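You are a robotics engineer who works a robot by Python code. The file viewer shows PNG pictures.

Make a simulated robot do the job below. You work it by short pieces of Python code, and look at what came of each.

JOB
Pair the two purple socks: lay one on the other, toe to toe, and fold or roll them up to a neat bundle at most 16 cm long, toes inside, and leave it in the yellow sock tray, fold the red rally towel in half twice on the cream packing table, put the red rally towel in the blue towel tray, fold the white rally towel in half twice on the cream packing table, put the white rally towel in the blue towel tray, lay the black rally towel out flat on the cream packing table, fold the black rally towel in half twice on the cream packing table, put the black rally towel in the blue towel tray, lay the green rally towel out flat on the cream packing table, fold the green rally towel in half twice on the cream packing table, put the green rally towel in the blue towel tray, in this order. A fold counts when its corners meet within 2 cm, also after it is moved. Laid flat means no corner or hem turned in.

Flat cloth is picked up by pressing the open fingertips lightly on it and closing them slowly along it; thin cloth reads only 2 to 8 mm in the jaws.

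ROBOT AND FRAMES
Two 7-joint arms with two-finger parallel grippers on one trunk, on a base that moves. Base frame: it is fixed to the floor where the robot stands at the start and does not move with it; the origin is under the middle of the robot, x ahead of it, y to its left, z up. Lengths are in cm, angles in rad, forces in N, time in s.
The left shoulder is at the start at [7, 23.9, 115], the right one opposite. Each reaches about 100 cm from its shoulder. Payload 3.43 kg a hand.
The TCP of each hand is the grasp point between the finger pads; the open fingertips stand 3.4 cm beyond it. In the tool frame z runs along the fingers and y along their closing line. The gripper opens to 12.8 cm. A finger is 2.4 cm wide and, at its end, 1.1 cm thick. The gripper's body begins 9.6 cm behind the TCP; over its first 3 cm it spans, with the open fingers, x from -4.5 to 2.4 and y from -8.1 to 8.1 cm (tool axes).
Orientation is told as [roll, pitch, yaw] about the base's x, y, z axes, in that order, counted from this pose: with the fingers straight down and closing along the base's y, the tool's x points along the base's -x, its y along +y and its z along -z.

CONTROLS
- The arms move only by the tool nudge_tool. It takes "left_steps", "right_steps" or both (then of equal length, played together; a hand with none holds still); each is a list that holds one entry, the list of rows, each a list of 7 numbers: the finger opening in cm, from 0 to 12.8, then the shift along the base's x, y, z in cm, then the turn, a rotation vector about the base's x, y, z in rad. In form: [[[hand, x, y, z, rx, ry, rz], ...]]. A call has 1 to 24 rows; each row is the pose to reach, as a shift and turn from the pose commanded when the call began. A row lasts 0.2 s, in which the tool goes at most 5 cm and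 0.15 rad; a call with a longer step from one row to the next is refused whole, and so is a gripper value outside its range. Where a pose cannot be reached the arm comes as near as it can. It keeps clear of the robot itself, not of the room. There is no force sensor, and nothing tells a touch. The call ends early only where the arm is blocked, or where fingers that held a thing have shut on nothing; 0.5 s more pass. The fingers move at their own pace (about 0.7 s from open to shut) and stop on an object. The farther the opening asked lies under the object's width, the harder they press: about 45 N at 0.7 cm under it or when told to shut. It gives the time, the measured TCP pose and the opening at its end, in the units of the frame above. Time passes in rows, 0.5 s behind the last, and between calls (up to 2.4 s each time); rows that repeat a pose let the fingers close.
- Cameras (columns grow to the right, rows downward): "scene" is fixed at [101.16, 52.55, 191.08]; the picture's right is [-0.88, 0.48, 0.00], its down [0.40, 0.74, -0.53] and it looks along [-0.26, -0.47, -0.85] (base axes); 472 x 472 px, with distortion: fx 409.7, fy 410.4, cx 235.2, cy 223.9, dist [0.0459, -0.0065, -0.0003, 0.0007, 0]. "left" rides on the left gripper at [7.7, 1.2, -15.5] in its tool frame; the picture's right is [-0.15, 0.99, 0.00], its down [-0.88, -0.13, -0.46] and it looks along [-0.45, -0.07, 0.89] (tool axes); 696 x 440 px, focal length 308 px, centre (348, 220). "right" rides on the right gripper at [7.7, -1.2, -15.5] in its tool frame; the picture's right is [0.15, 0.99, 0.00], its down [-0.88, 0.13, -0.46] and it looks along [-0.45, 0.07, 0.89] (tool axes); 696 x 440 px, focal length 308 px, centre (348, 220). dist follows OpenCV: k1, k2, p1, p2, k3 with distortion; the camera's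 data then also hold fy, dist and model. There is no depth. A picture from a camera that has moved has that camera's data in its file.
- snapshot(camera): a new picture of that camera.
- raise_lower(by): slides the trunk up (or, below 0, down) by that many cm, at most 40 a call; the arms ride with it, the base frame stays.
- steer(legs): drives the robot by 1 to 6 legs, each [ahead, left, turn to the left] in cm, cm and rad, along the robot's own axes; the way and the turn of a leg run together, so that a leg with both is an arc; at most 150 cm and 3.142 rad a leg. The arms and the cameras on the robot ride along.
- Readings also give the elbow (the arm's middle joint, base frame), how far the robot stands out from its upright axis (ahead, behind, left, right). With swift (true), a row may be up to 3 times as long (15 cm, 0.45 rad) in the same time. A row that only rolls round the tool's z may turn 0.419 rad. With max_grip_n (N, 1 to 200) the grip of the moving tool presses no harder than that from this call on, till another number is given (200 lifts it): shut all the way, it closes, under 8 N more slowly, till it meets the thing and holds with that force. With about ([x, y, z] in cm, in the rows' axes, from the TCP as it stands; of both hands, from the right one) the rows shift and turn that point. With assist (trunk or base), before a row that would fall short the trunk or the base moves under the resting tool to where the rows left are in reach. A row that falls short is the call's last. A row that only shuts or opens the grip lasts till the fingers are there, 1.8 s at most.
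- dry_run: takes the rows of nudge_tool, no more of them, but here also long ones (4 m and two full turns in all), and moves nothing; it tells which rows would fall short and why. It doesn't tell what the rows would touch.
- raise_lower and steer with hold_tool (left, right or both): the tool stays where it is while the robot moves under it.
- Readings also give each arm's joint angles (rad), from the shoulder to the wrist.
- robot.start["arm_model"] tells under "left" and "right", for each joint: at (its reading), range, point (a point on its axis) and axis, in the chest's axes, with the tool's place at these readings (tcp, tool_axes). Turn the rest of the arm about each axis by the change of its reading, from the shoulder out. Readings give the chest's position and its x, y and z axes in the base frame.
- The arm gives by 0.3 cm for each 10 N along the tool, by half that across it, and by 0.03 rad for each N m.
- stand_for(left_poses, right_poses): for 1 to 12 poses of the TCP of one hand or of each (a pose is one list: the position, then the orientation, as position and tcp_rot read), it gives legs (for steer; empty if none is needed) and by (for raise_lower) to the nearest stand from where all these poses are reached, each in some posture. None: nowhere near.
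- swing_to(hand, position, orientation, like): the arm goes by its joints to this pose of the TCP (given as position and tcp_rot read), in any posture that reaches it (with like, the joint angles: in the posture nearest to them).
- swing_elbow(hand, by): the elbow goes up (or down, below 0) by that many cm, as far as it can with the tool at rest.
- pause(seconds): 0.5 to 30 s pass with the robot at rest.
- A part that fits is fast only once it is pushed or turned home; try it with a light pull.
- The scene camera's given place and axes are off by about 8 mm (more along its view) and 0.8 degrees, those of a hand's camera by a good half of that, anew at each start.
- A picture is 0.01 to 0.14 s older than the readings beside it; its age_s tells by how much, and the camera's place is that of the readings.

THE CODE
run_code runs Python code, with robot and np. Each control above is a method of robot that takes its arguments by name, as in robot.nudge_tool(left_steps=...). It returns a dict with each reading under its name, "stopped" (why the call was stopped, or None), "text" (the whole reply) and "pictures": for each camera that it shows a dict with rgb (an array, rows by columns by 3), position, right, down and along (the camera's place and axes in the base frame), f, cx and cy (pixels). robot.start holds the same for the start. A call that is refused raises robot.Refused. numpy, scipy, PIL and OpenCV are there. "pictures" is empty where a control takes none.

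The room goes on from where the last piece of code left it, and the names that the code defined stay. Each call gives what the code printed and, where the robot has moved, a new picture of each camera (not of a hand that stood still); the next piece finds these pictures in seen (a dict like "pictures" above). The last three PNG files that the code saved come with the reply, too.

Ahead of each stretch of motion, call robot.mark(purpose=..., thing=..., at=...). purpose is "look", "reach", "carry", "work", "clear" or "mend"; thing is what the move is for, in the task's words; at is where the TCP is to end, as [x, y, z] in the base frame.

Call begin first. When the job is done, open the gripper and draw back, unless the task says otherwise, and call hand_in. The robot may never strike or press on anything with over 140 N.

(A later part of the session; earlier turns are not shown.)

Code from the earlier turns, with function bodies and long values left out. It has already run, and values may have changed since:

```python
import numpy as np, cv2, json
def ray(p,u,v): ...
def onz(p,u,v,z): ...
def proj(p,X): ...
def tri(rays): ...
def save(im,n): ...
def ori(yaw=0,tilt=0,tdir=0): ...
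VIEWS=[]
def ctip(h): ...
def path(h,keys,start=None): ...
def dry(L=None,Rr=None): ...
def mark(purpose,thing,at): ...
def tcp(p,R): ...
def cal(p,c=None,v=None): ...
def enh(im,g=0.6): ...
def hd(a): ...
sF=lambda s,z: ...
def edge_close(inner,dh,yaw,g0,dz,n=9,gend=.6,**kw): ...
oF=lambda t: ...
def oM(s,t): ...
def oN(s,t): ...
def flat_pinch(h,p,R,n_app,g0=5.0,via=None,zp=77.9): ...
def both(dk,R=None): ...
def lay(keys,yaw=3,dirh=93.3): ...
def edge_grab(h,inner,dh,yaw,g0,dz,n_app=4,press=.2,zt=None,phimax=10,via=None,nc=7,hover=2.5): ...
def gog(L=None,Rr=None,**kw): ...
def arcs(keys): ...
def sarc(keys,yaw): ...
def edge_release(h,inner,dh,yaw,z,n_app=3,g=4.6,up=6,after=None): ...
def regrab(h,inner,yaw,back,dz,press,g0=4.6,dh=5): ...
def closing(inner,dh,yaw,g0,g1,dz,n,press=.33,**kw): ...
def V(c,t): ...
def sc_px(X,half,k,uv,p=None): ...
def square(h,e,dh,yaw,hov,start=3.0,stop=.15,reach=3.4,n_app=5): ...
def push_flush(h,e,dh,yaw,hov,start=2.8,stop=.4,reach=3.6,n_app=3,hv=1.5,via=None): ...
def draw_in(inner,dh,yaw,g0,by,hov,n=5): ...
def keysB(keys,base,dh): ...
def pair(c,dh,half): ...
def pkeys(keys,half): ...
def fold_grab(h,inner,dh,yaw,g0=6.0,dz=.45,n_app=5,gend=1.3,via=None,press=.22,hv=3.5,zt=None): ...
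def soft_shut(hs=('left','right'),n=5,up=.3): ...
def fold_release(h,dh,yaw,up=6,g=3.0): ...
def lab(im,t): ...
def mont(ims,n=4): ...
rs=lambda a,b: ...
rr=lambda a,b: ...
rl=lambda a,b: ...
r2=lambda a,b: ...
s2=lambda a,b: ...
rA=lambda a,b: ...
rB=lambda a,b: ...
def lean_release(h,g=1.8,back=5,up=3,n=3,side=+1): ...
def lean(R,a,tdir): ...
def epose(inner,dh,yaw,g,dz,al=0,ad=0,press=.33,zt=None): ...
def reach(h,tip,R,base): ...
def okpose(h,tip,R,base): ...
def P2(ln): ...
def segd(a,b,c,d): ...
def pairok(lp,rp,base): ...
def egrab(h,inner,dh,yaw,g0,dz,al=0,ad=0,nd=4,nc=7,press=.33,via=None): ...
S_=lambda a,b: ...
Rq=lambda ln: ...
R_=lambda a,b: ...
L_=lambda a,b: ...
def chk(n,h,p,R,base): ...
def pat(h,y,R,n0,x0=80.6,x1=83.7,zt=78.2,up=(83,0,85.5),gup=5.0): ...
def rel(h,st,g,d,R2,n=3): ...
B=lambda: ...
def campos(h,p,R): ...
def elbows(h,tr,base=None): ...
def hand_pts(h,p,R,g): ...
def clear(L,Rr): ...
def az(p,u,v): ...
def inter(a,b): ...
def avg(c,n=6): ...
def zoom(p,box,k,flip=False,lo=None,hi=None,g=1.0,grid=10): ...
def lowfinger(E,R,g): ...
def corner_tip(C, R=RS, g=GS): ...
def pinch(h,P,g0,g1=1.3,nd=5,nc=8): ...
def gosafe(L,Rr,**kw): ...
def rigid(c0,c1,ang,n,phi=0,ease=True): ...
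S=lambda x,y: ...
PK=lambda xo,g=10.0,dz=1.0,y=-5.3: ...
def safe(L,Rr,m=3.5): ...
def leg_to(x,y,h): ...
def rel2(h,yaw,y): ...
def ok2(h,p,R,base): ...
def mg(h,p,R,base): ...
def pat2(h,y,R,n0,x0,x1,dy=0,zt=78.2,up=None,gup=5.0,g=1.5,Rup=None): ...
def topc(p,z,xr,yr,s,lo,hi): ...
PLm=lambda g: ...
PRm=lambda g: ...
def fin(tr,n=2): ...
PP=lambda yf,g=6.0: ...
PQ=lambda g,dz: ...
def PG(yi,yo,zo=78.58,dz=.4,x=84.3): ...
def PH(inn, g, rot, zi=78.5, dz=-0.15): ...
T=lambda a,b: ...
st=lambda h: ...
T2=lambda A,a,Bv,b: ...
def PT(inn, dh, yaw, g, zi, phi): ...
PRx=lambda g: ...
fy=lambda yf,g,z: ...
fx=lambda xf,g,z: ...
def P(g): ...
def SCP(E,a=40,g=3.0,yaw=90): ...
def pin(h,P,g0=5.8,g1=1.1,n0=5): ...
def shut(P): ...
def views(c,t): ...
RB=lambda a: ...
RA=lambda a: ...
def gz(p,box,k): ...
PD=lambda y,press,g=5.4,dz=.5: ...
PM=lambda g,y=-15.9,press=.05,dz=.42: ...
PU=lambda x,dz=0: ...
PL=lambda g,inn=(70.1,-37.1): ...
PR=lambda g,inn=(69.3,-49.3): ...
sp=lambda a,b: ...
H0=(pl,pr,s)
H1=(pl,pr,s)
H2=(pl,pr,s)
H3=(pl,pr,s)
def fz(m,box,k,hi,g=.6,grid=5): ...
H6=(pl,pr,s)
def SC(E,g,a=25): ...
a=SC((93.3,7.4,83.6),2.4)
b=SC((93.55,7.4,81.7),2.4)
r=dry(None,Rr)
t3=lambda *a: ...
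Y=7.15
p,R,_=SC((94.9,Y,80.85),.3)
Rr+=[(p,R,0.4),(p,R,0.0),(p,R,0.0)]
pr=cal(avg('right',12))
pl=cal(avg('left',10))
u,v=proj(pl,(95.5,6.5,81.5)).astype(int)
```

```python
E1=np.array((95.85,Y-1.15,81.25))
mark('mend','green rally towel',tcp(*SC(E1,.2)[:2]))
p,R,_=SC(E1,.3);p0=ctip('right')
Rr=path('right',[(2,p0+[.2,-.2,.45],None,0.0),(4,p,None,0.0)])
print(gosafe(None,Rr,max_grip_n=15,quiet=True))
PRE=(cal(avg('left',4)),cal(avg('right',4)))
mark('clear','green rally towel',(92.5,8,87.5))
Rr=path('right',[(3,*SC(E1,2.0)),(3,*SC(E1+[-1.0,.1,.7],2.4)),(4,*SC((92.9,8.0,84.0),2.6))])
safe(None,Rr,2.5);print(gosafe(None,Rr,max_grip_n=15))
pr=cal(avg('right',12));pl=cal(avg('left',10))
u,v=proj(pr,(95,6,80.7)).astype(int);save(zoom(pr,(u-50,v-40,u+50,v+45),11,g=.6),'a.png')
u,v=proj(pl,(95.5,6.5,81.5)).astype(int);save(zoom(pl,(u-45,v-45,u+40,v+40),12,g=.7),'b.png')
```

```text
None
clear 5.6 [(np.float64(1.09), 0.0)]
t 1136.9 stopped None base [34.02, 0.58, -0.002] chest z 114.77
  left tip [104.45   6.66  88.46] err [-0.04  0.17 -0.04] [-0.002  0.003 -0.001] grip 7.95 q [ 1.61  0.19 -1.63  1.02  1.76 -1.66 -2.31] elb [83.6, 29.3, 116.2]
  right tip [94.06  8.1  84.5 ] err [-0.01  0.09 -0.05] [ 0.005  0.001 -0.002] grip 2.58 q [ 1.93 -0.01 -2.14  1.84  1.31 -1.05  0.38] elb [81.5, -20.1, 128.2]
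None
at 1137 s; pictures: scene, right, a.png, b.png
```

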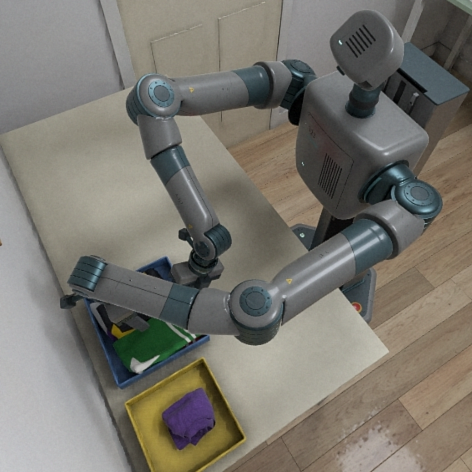

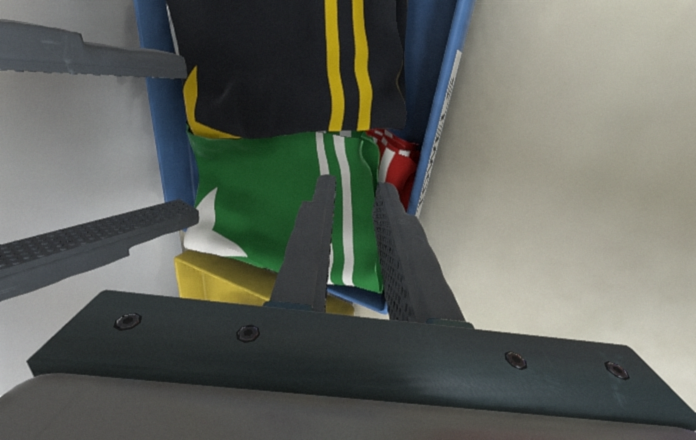

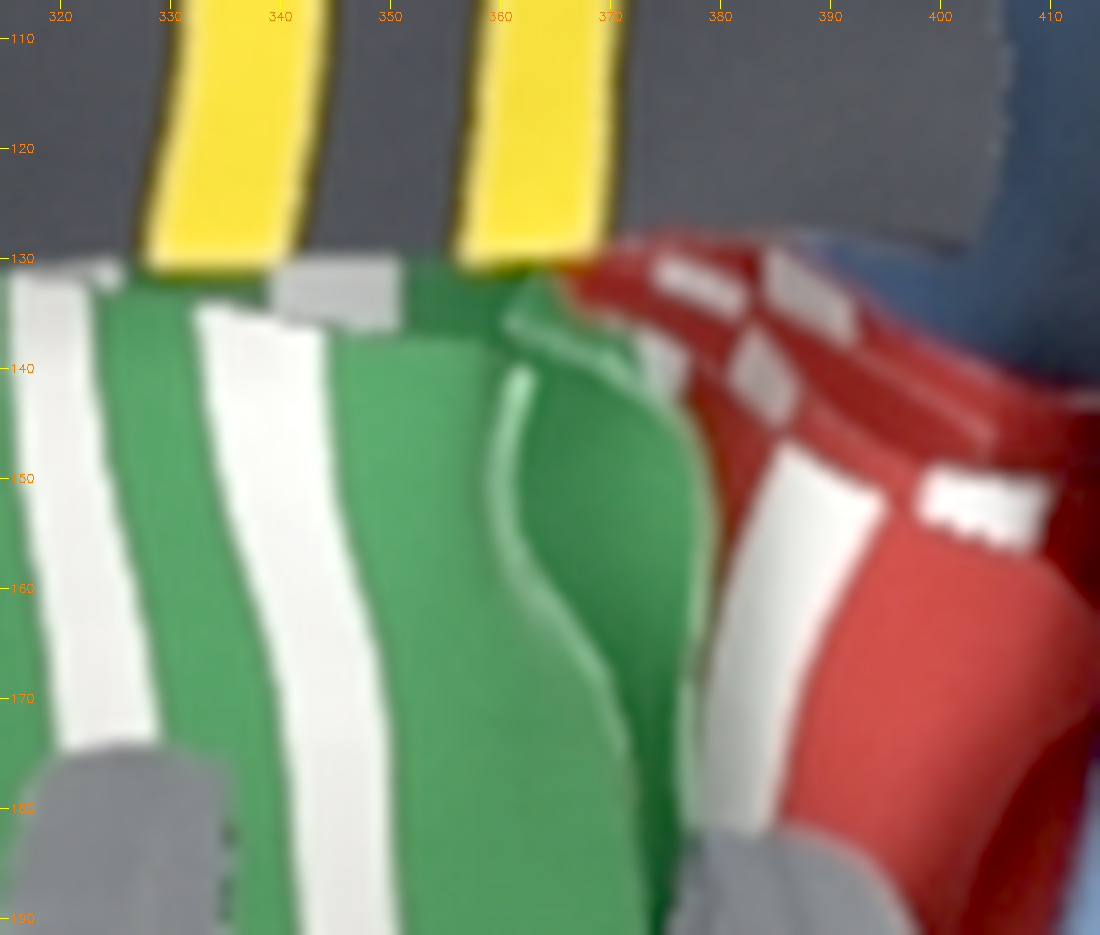

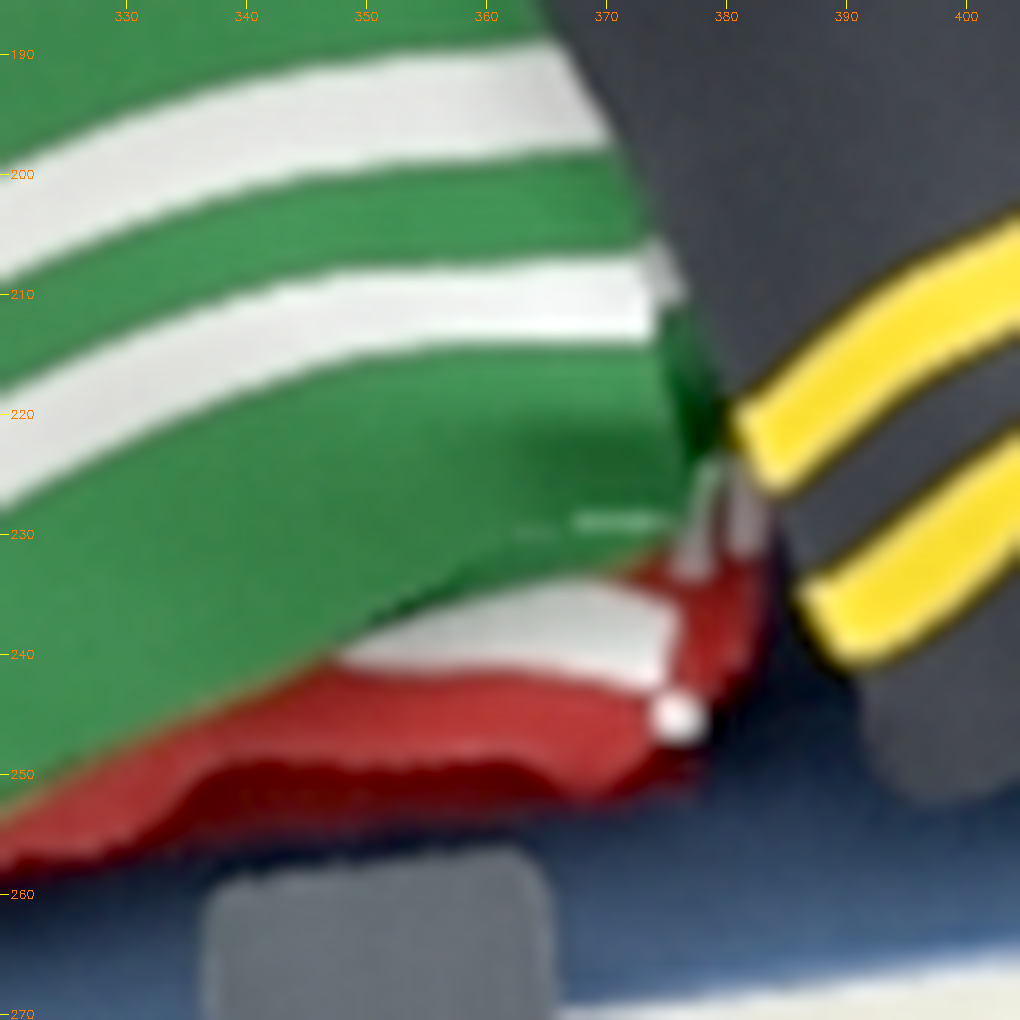

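```python
H8=(pl,pr)
print('c4',T((376,229),(362,140)));print('c3',T((379.5,223),(360.5,135.5)))
for z in (79.6,80,80.3): print(z,onz(pr,365,131.5,z).round(1),onz(pr,367,135.5,z).round(1),onz(pr,372,137.5,z).round(1))
print(proj(pr,(96.3,4.9,79.85)).round(1))
m=np.mean([robot.snapshot(camera='right')['pictures']['right']['rgb'].astype(float) for i in range(20)],0)
save(fz(m,(345,122,390,160),24,140,.9),'a.png')
print((m[128:143,358:377,1]-m[128:143,358:377,0]).round().astype(int))
```

```text
c4 (array([95.26,  5.42, 81.01]), 0.06)
c3 (array([95.61,  5.1 , 80.6 ]), 0.18)
79.6 [95.6  5.1 79.6] [95.4  5.4 79.6] [95.   5.4 79.6]
80 [95.5  5.  80. ] [95.3  5.3 80. ] [94.9  5.4 80. ]
80.3 [95.4  5.  80.3] [95.2  5.2 80.3] [94.8  5.3 80.3]
[356.4 127.1]
[[-20 -22 -23 -23 -23 -23 -24 -24 -25 -25 -24 -21 -18 -17 -17 -20 -25 -29 -30]
 [-17 -19 -19 -18 -18 -18 -20 -24 -28 -31 -32 -32 -33 -34 -34 -36 -38 -38 -39]
 [ -9 -10  -9  -8  -7  -7 -12 -21 -32 -39 -42 -44 -47 -48 -48 -46 -40 -33 -31]
 [  5   5   6   8   9  10   2 -15 -35 -47 -50 -51 -53 -55 -55 -48 -36 -23 -18]
 [ 20  20  21  22  24  24  16  -6 -32 -49 -53 -54 -54 -55 -54 -48 -35 -22 -14]
 [ 29  28  29  31  33  33  26   6 -20 -41 -51 -52 -53 -53 -53 -49 -40 -30 -23]
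 [ 32  32  33  34  36  37  32  18  -5 -27 -41 -45 -46 -47 -49 -48 -46 -42 -37]
 [ 33  33  34  35  37  37  35  27  11  -8 -21 -27 -29 -32 -37 -41 -44 -46 -46]
 [ 34  33  33  34  36  37  36  33  24  13   4   0  -4  -9 -17 -25 -33 -39 -45]
 [ 35  33  32  33  35  36  37  36  33  28  24  22  19  14   5  -6 -16 -25 -35]
 [ 38  34  31  31  33  35  37  37  36  35  34  34  33  29  20   9  -2 -11 -22]
 [ 40  35  31  31  33  36  37  36  36  36  37  37  38  35  27  16   6  -2 -12]
 [ 41  36  33  34  37  37  37  36  36  36  36  37  38  37  31  21  11   2  -9]
 [ 41  36  35  38  42  41  38  36  36  35  35  36  38  37  34  25  15   4  -9]
 [ 40  36  37  42  44  42  38  37  36  36  36  36  37  37  36  31  22   9  -8]]
at 1137 s; pictures: a.png
```

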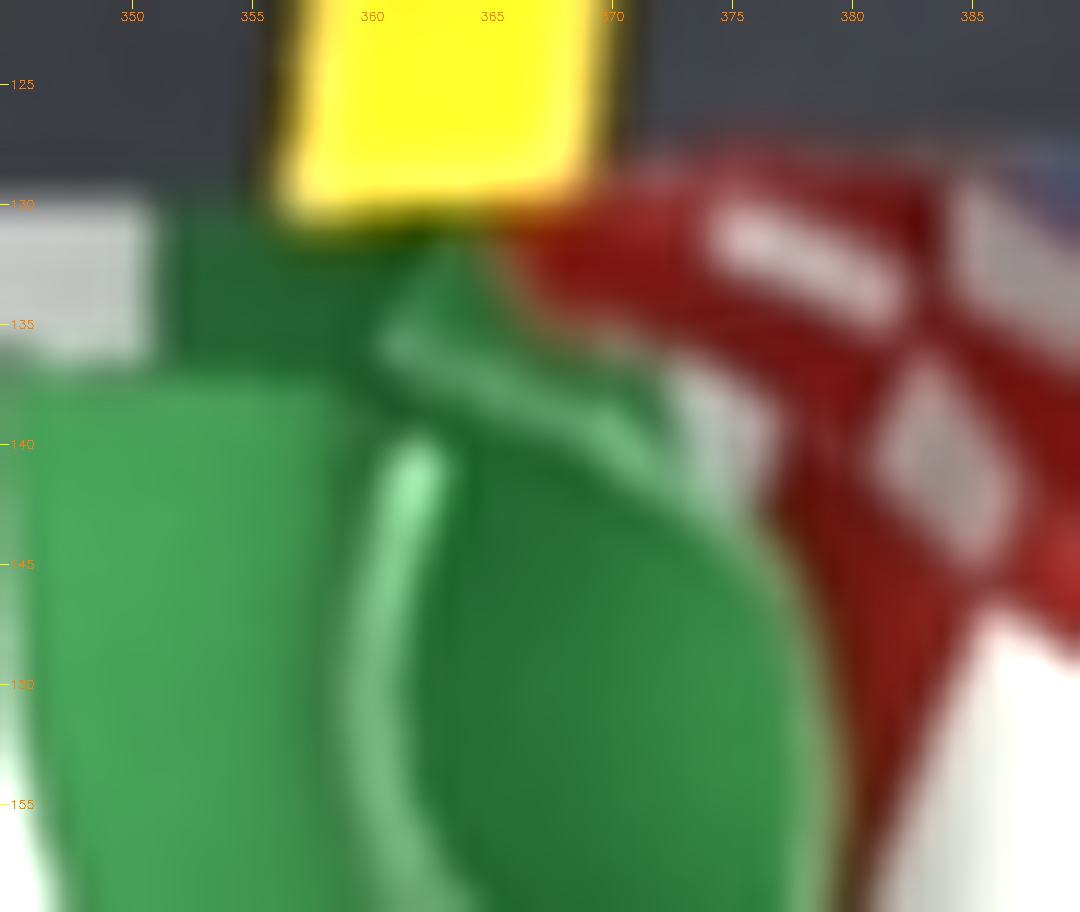

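```python
ml=np.mean([robot.snapshot(camera='left')['pictures']['left']['rgb'].astype(float) for i in range(20)],0)
save(fz(m,(365,115,435,200),12,200,.7),'a.png')
save(fz(ml,(335,220,400,268),18,110,.7),'b.png')
save(np.hstack([fz(ml,(440,130,540,240),8,90,.7,10),fz(m,(330,0,430,110),8,160,.7,10)]),'c.png')
```

```text
at 1137 s; pictures: a.png, b.png, c.png
```

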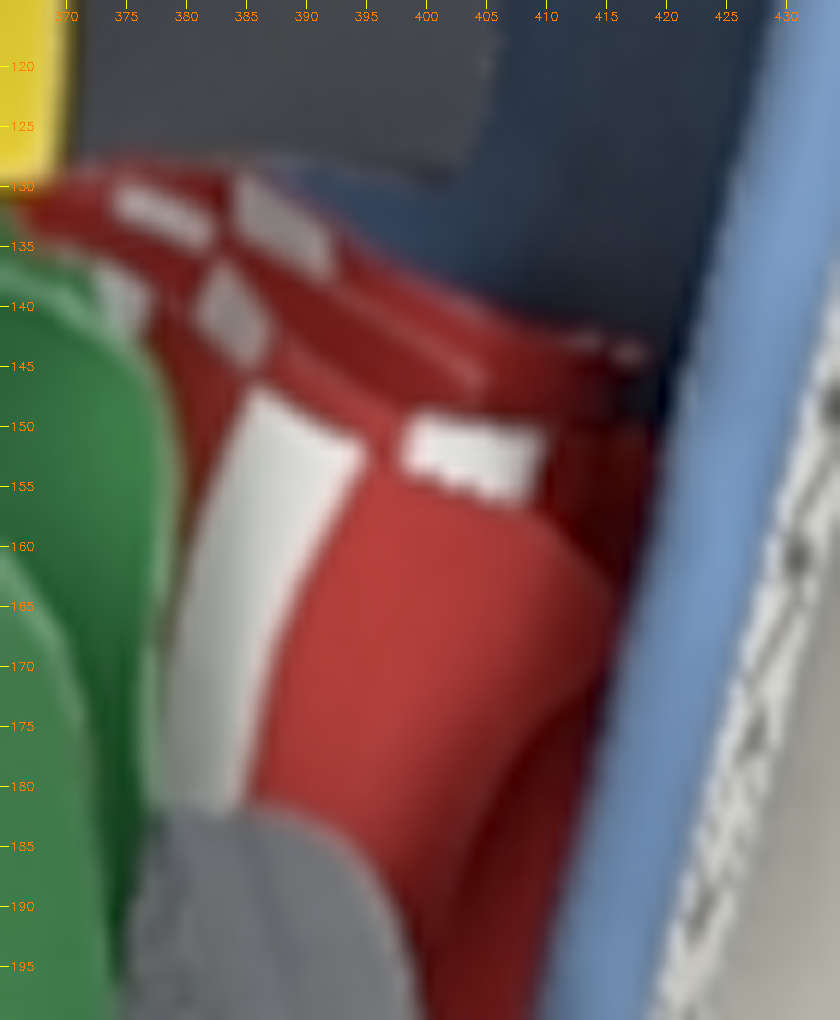

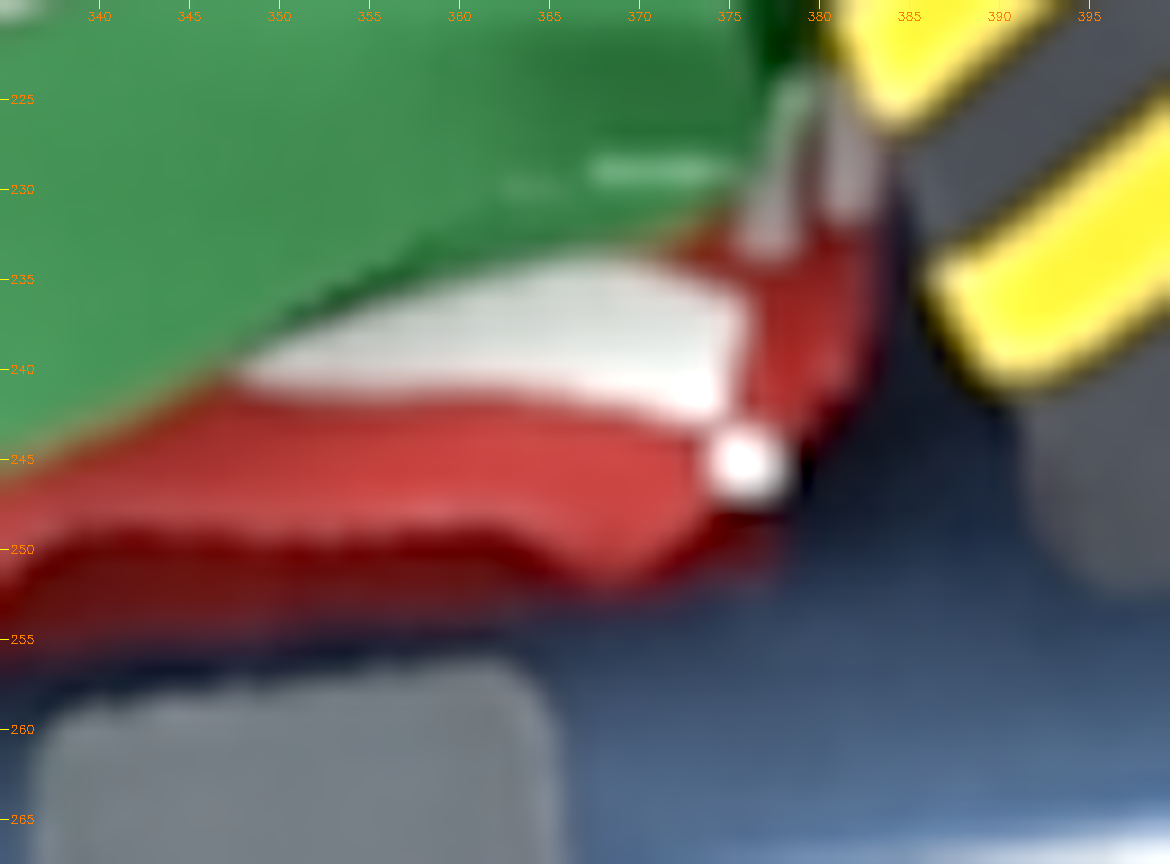

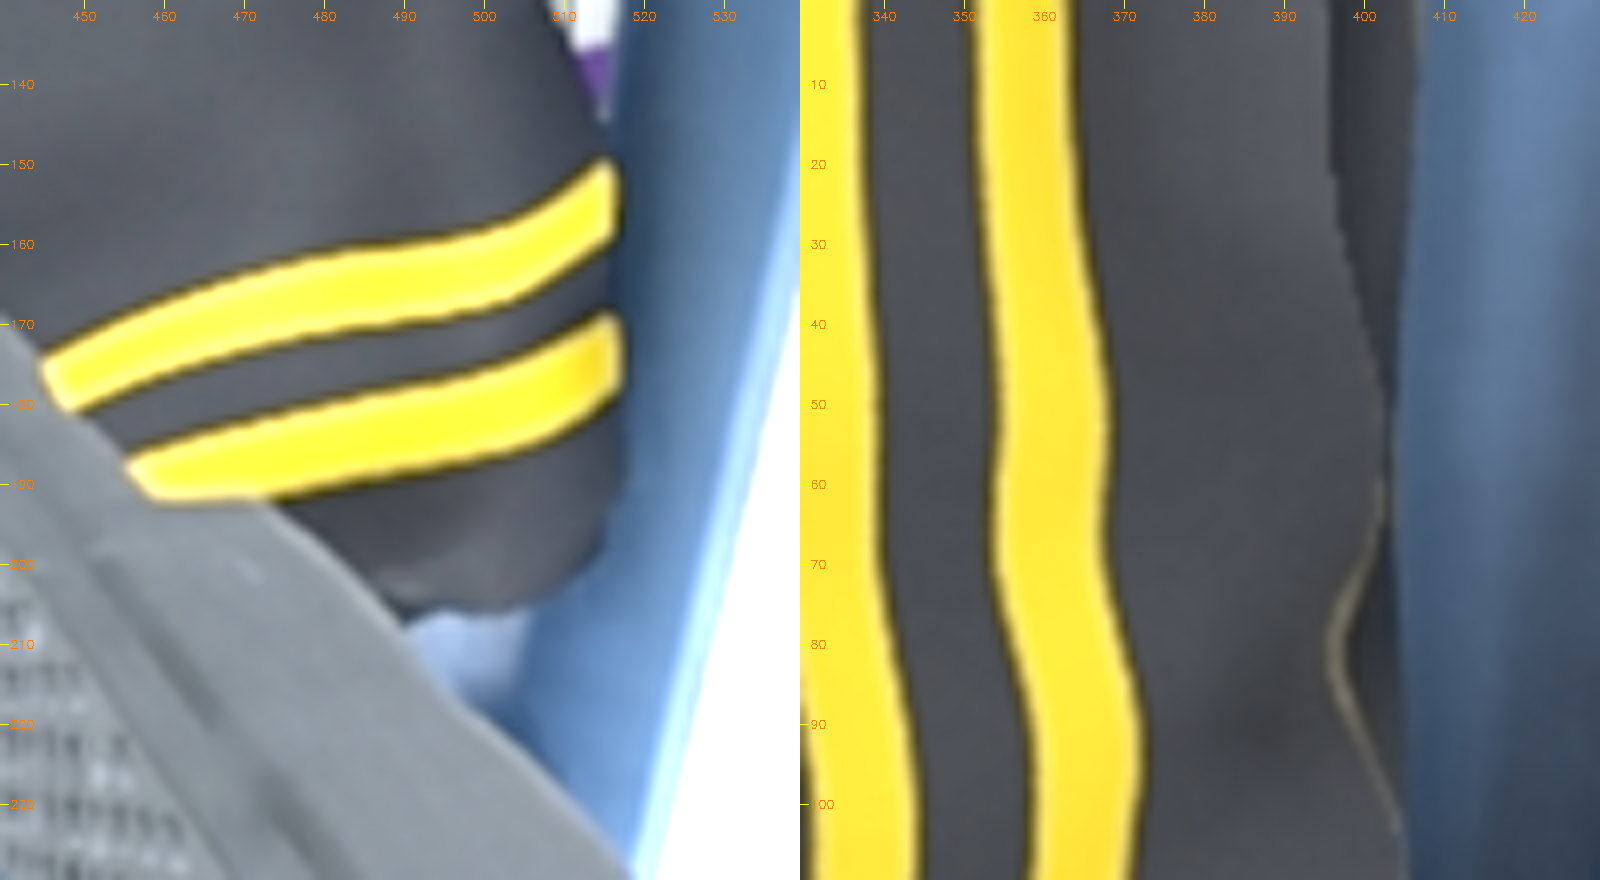

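```python
print('r4',T((368,251.5),(416,166)),'r4 (first view)',T2(H0[1],(430,66),pr,(416,166)))
print('r3',T((377,250),(420,150)))
print('r2',T((381,241),(405,146.5)))
for z in (78.6,79,79.4): print('r1',z,onz(pr,418,144,z).round(1),' r2',onz(pr,405,146.5,z+.5).round(1))
print('stripes r4',T((374.5,243),(395,151.5)),'r3',T((378,246),(410,150)),'r1',onz(pr,392,136,78.6).round(1))
save(np.hstack([fz(H1[1]['rgb'].astype(float),(345,62,400,122),14,200,.7),fz(H2[1]['rgb'].astype(float),(278,68,333,128),14,200,.7)]),'a.png')
```

```text
r4 (array([91.21,  6.59, 79.84]), 0.06) r4 (first view) (array([89.62,  3.75, 90.54]), 0.26)
r3 (array([91.21,  5.49, 79.75]), 0.01)
r2 (array([92.39,  5.21, 79.77]), 0.27)
r1 78.6 [91.7  5.3 78.6]  r2 [92.5  5.6 79.1]
r1 79 [91.6  5.2 79. ]  r2 [92.4  5.5 79.5]
r1 79.4 [91.5  5.2 79.4]  r2 [92.3  5.4 79.9]
stripes r4 (array([92.84,  5.77, 80.4 ]), 0.08) r3 (array([91.91,  5.47, 79.94]), 0.13) r1 [93.8  5.2 78.6]
at 1137 s; pictures: a.png
```

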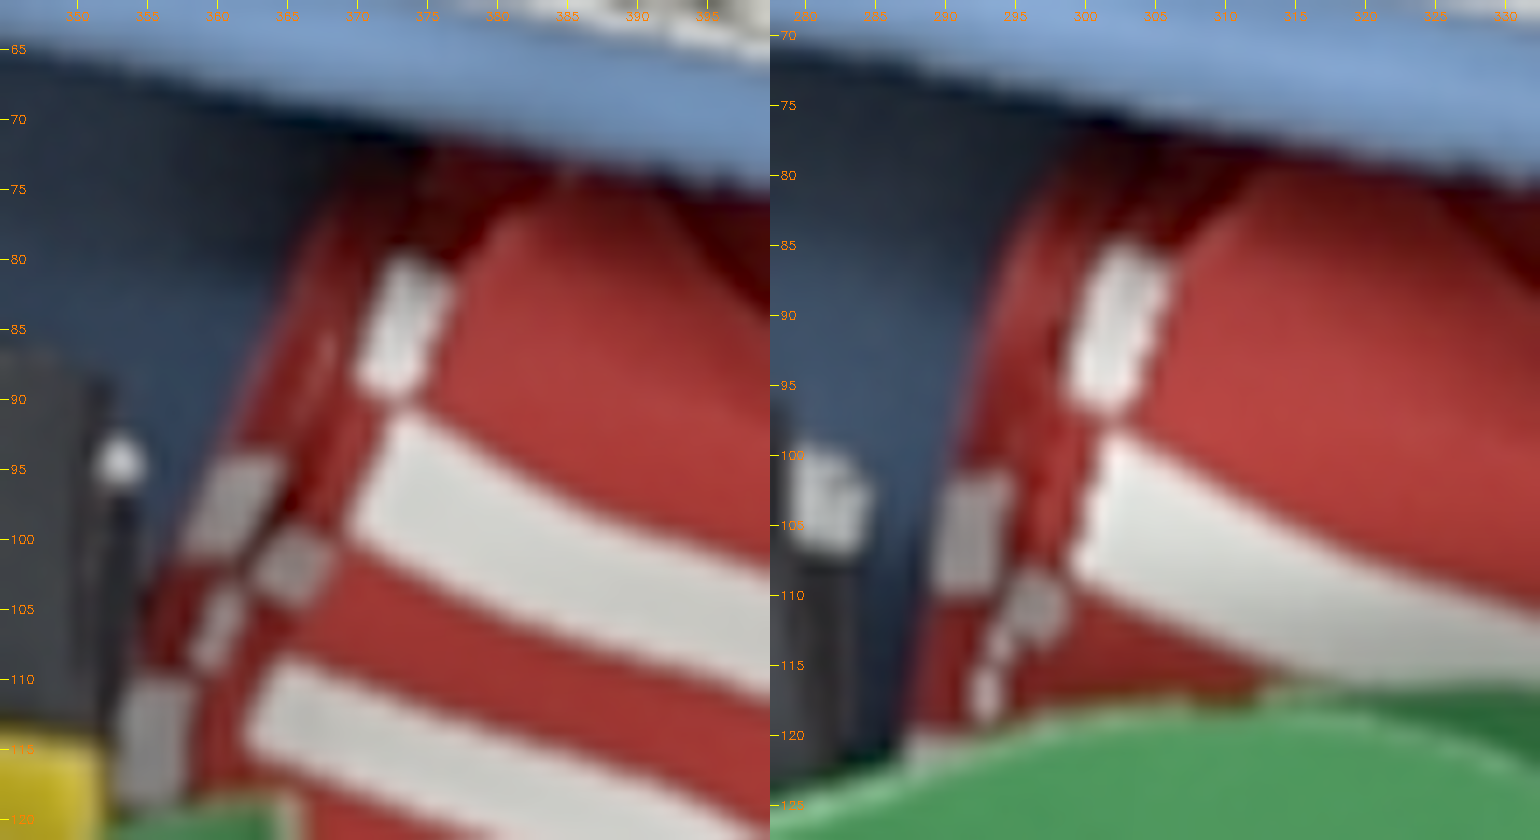

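```python
A=topc(H0[0],80.6,(90,118),(-11,10),26,5,150);Bq=topc(pl,80.6,(90,118),(-11,10),26,3,100)
C=topc(H0[1],80.6,(90,118),(-11,10),26,5,200)
save(np.hstack([A,Bq,C]),'a.png')
save(np.hstack([fz(H6[1]['rgb'].astype(float),(155,95,235,175),10,120,.7,10),fz(H3[1]['rgb'].astype(float),(5,85,85,165),10,160,.7,10)]),'b.png')
```

```text
at 1137 s; pictures: a.png, b.png
```

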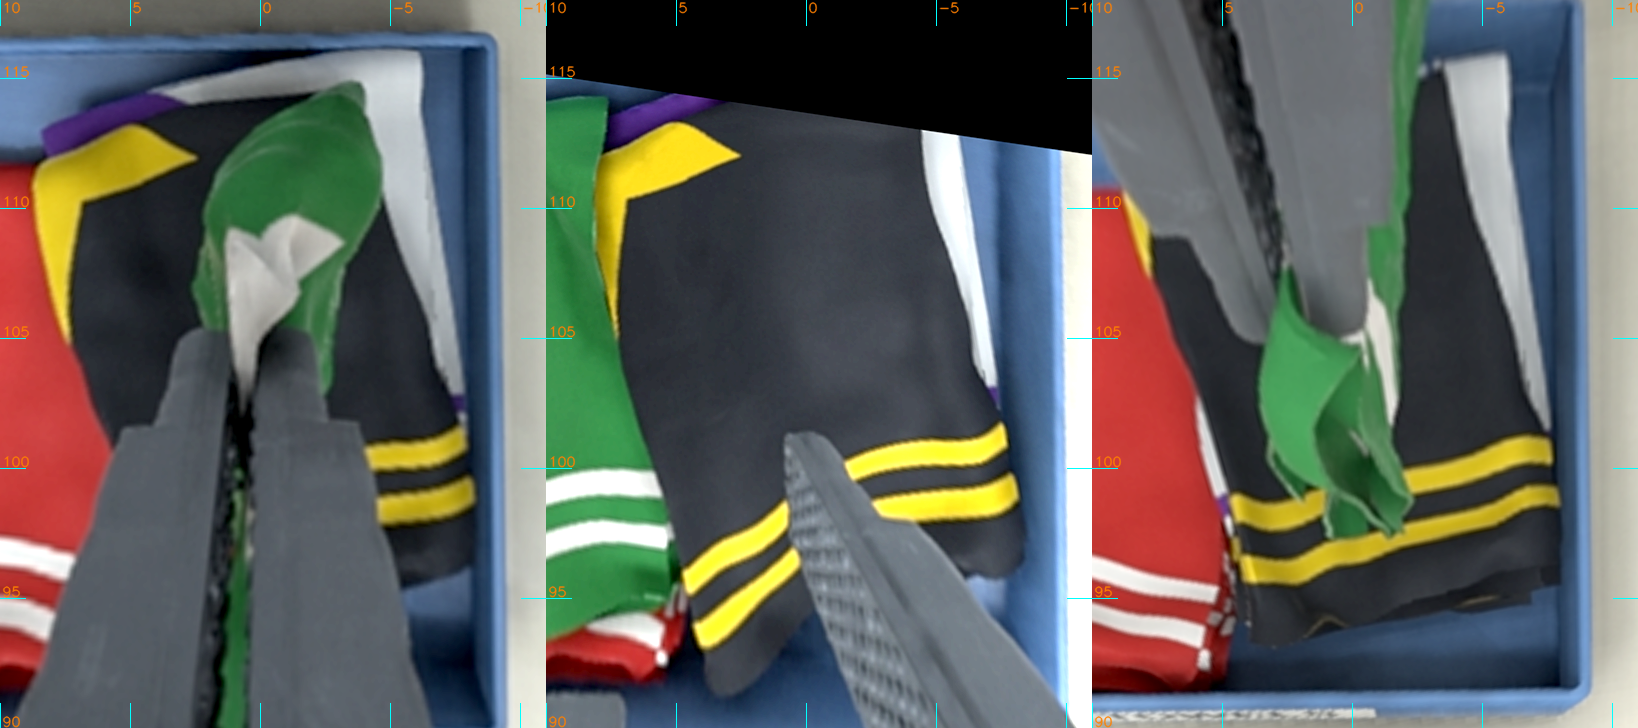

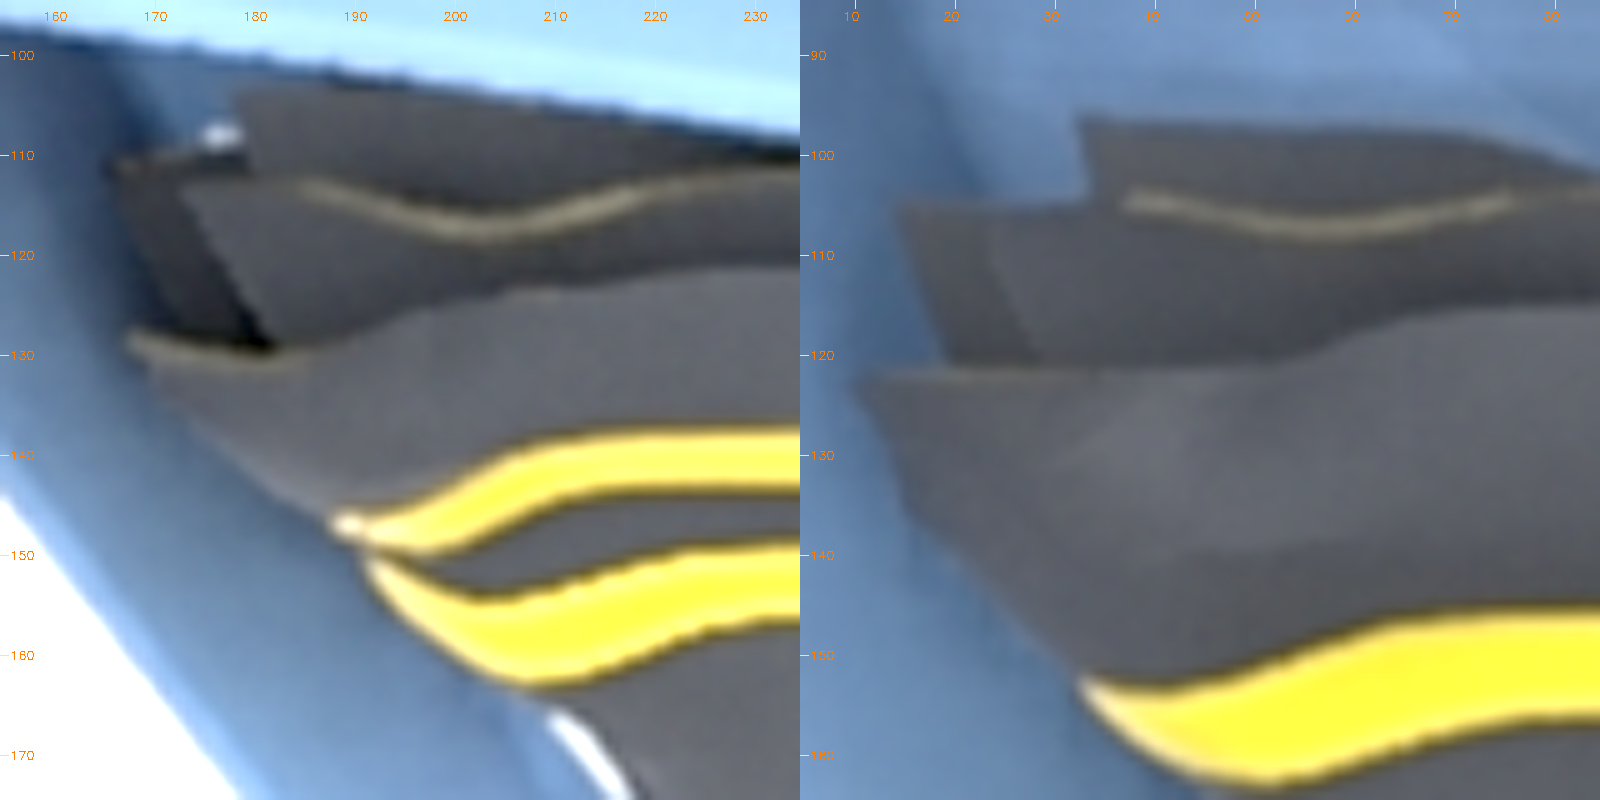

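```python
P4=[]
for a_,b_ in (((178,103.5),(32.5,96)),((165,110.5),(14,105)),((172.5,113),(22.5,105.5)),((167.5,128.5),(10,122))):
    r=T2(H6[1],a_,H3[1],b_);print(r);P4.append(r[0])
P4=np.array(P4);print(np.linalg.norm(P4[:,None]-P4[None],axis=2).round(2))
save(np.hstack([fz(H0[1]['rgb'].astype(float),(265,62,305,102),14,140,.7),fz(H1[1]['rgb'].astype(float),(210,70,250,110),14,140,.7),fz(H2[1]['rgb'].astype(float),(115,78,155,118),14,140,.7)]),'a.png')
```

```text
(array([95.16, -7.21, 79.16]), 0.05)
(array([95.89, -8.44, 79.45]), 0.05)
(array([95.7 , -7.66, 79.71]), 0.02)
(array([96.56, -8.1 , 80.62]), 0.01)
[[0.   1.46 0.89 2.21]
 [1.46 0.   0.84 1.39]
 [0.89 0.84 0.   1.33]
 [2.21 1.39 1.33 0.  ]]
at 1137 s; pictures: a.png
```

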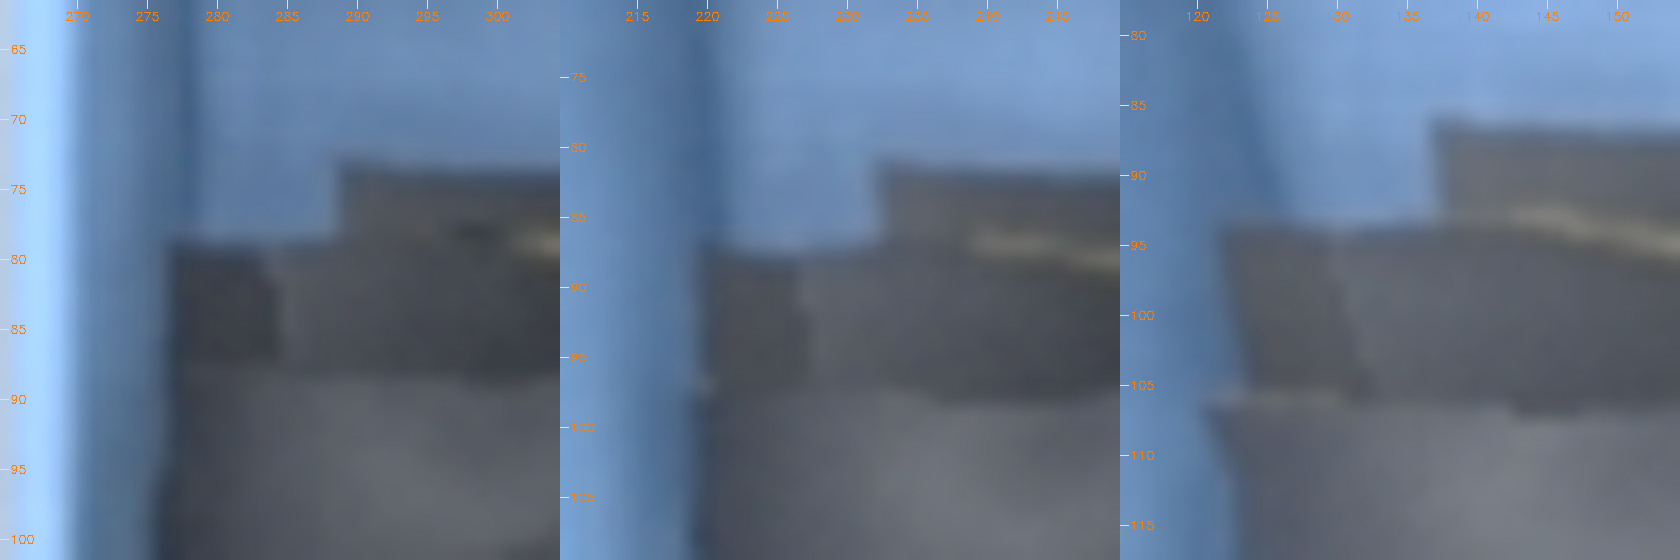

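```python
VA=[(H6[1],(178,103.3)),(H3[1],(32.5,96)),(H0[1],(288.5,73)),(H1[1],(232,81)),(H2[1],(136.7,86))]
VB=[(H6[1],(165,110.3)),(H3[1],(14,105)),(H0[1],(276.3,78.7)),(H1[1],(219.3,87)),(H2[1],(121.5,93.5))]
VC=[(H6[1],(172.5,113)),(H3[1],(22.5,105.5)),(H0[1],(283.5,79)),(H1[1],(226.3,87.3)),(H2[1],(129.3,93.7))]
VD=[(H6[1],(167.5,128.5)),(H3[1],(10,122)),(H0[1],(276,87.7)),(H1[1],(218.5,97)),(H2[1],(120,106.3))]
Q=[t3(*v) for v in (VA,VB,VC,VD)]
for q_ in Q: print(q_)
P4=np.array([q_[0] for q_ in Q]);print(np.linalg.norm(P4[:,None]-P4[None],axis=2).round(2))
print('white speck',[onz(H6[1],176.5,108,z).round(1) for z in (78.5,78.8,79.1)])
print('wall foot',onz(H0[1],278,72,78.4).round(1),onz(H2[1],125,90,78.4).round(1),'rim inner',onz(H0[1],269.5,80,82.3).round(1),onz(H6[1],133,108,82.3).round(1))
for px in ((300,74),(310,75),(330,76)): print(onz(H0[1],*px,79.3).round(1))
save(fz(H0[1]['rgb'].astype(float),(255,20,400,140),9,140,.7,10),'a.png')
```

```text
(array([95.15, -7.18, 79.18]), array([0.06, 0.05, 0.04, 0.  , 0.01]))
(array([95.82, -8.3 , 79.54]), array([0.08, 0.08, 0.04, 0.03, 0.02]))
(array([95.63, -7.54, 79.79]), array([0.06, 0.04, 0.04, 0.02, 0.02]))
(array([96.38, -7.97, 80.71]), array([0.05, 0.1 , 0.07, 0.07, 0.09]))
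[[0.   1.35 0.86 2.12]
 [1.35 0.   0.82 1.34]
 [0.86 0.82 0.   1.26]
 [2.12 1.34 1.26 0.  ]]
white speck [array([96.5, -8. , 78.5]), array([96.1, -7.8, 78.8]), array([95.8, -7.5, 79.1])]
wall foot [95.5 -8.4 78.4] [96.  -8.7 78.4] rim inner [95.3 -8.3 82.3] [92.4 -8.1 82.3]
[95.  -6.  79.3]
[94.9 -5.  79.3]
[94.6 -3.  79.3]
at 1137 s; pictures: a.png
```

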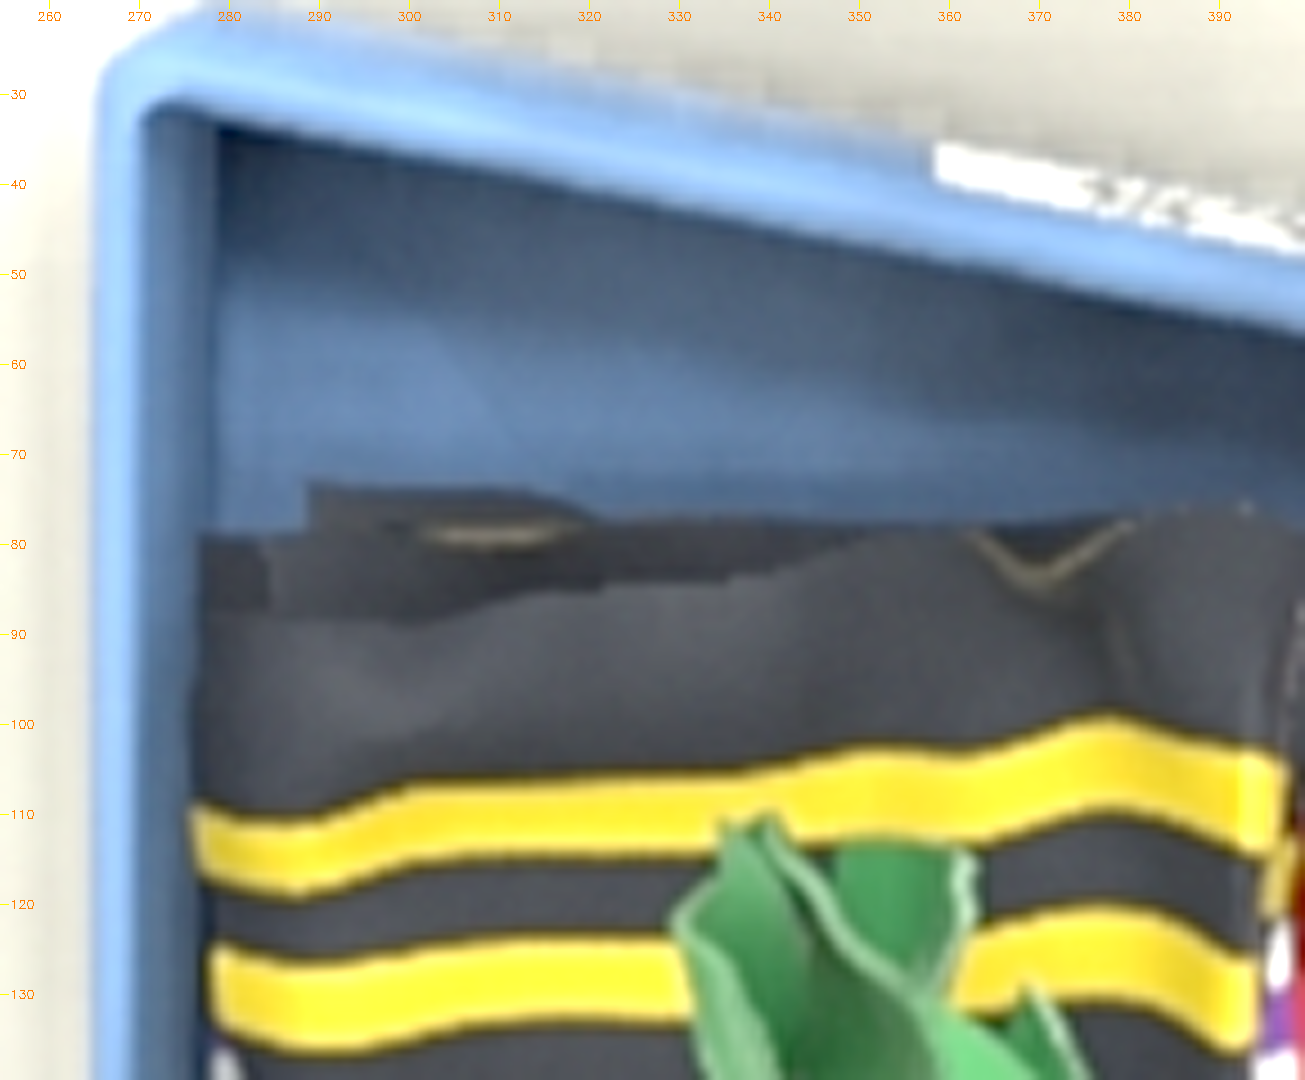

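```python
out=[];last=None
for v in VIEWS:
    if v['cam']=='scene' or v['t'] is None: continue
    key=(v['cam'],round(v['t']))
    if key==last: continue
    last=key
    pos=np.array(v['position']);uv=proj(v,(96.5,-7,79))
    d=np.array((96.5,-7,79))-pos
    if np.linalg.norm(d)<36 and d@np.array(v['along'])>5 and 20<uv[0]<676 and 15<uv[1]<290 and v['t']<1000: out.append((key,pos.round(0).tolist(),uv.round().tolist()))
seen_=set()
for o in out:
    if o[0] not in seen_: print(o);seen_.add(o[0])
```

```text
(('left', 143), [81.0, -6.0, 110.0], [348.0, 179.0])
(('left', 244), [75.0, 1.0, 97.0], [660.0, 64.0])
(('left', 247), [79.0, -0.0, 108.0], [567.0, 68.0])
(('left', 434), [94.0, 13.0, 108.0], [359.0, 259.0])
(('right', 438), [95.0, -25.0, 89.0], [322.0, 84.0])
(('left', 438), [94.0, 13.0, 108.0], [360.0, 261.0])
(('right', 441), [95.0, -25.0, 89.0], [322.0, 84.0])
(('left', 444), [88.0, 13.0, 105.0], [465.0, 266.0])
(('left', 446), [89.0, -6.0, 105.0], [452.0, 67.0])
(('left', 451), [90.0, -6.0, 97.0], [452.0, 71.0])
(('right', 582), [87.0, -16.0, 110.0], [427.0, 114.0])
(('right', 588), [87.0, 0.0, 98.0], [222.0, 130.0])
(('right', 591), [87.0, 0.0, 98.0], [222.0, 130.0])
(('right', 593), [89.0, 1.0, 98.0], [211.0, 107.0])
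(('right', 594), [92.0, 2.0, 100.0], [207.0, 132.0])
(('right', 600), [98.0, -13.0, 103.0], [387.0, 151.0])
(('right', 602), [101.0, -13.0, 98.0], [430.0, 185.0])
(('right', 605), [95.0, -15.0, 106.0], [320.0, 163.0])
(('right', 610), [90.0, -16.0, 106.0], [291.0, 163.0])
(('left', 610), [111.0, 4.0, 98.0], [165.0, 256.0])
(('right', 613), [93.0, -15.0, 106.0], [324.0, 156.0])
(('right', 617), [96.0, -14.0, 104.0], [356.0, 155.0])
(('right', 622), [96.0, -14.0, 105.0], [355.0, 153.0])
(('right', 627), [88.0, -16.0, 106.0], [279.0, 160.0])
(('left', 627), [110.0, 4.0, 98.0], [177.0, 253.0])
(('right', 630), [94.0, -14.0, 106.0], [332.0, 149.0])
(('left', 692), [91.0, -8.0, 105.0], [526.0, 17.0])
(('left', 698), [93.0, -18.0, 104.0], [181.0, 31.0])
(('left', 748), [96.0, -21.0, 96.0], [103.0, 102.0])
(('left', 751), [96.0, -18.0, 102.0], [167.0, 36.0])
(('left', 756), [96.0, -15.0, 96.0], [93.0, 31.0])
(('left', 794), [79.0, 11.0, 102.0], [570.0, 259.0])
(('left', 800), [75.0, 11.0, 97.0], [606.0, 272.0])
(('right', 947), [87.0, -16.0, 111.0], [433.0, 111.0])
(('right', 953), [85.0, 1.0, 100.0], [229.0, 146.0])
(('right', 955), [86.0, 2.0, 100.0], [210.0, 131.0])
(('right', 957), [86.0, -1.0, 99.0], [249.0, 139.0])
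(('right', 961), [86.0, -9.0, 108.0], [358.0, 116.0])
(('right', 965), [86.0, -1.0, 100.0], [254.0, 137.0])
(('right', 969), [86.0, 1.0, 107.0], [253.0, 100.0])
(('right', 974), [86.0, 1.0, 107.0], [252.0, 100.0])
at 1137 s; pictures: none, as the robot has not moved
```

```python
W1=views('right',[v['t'] for v in VIEWS if v['cam']=='right' and v['t'] and round(v['t'])==947][0])
W2=views('right',[v['t'] for v in VIEWS if v['cam']=='right' and v['t'] and round(v['t'])==630][0])
W3=views('right',[v['t'] for v in VIEWS if v['cam']=='right' and v['t'] and round(v['t'])==961][0])
save(np.hstack([topc(W1,79.0,(90,104),(-10,2),48,20,240),topc(W2,79.0,(90,104),(-10,2),48,20,250),topc(W3,79.0,(90,104),(-10,2),48,20,240)]),'a.png')
```

```text
at 1137 s; pictures: a.png
```

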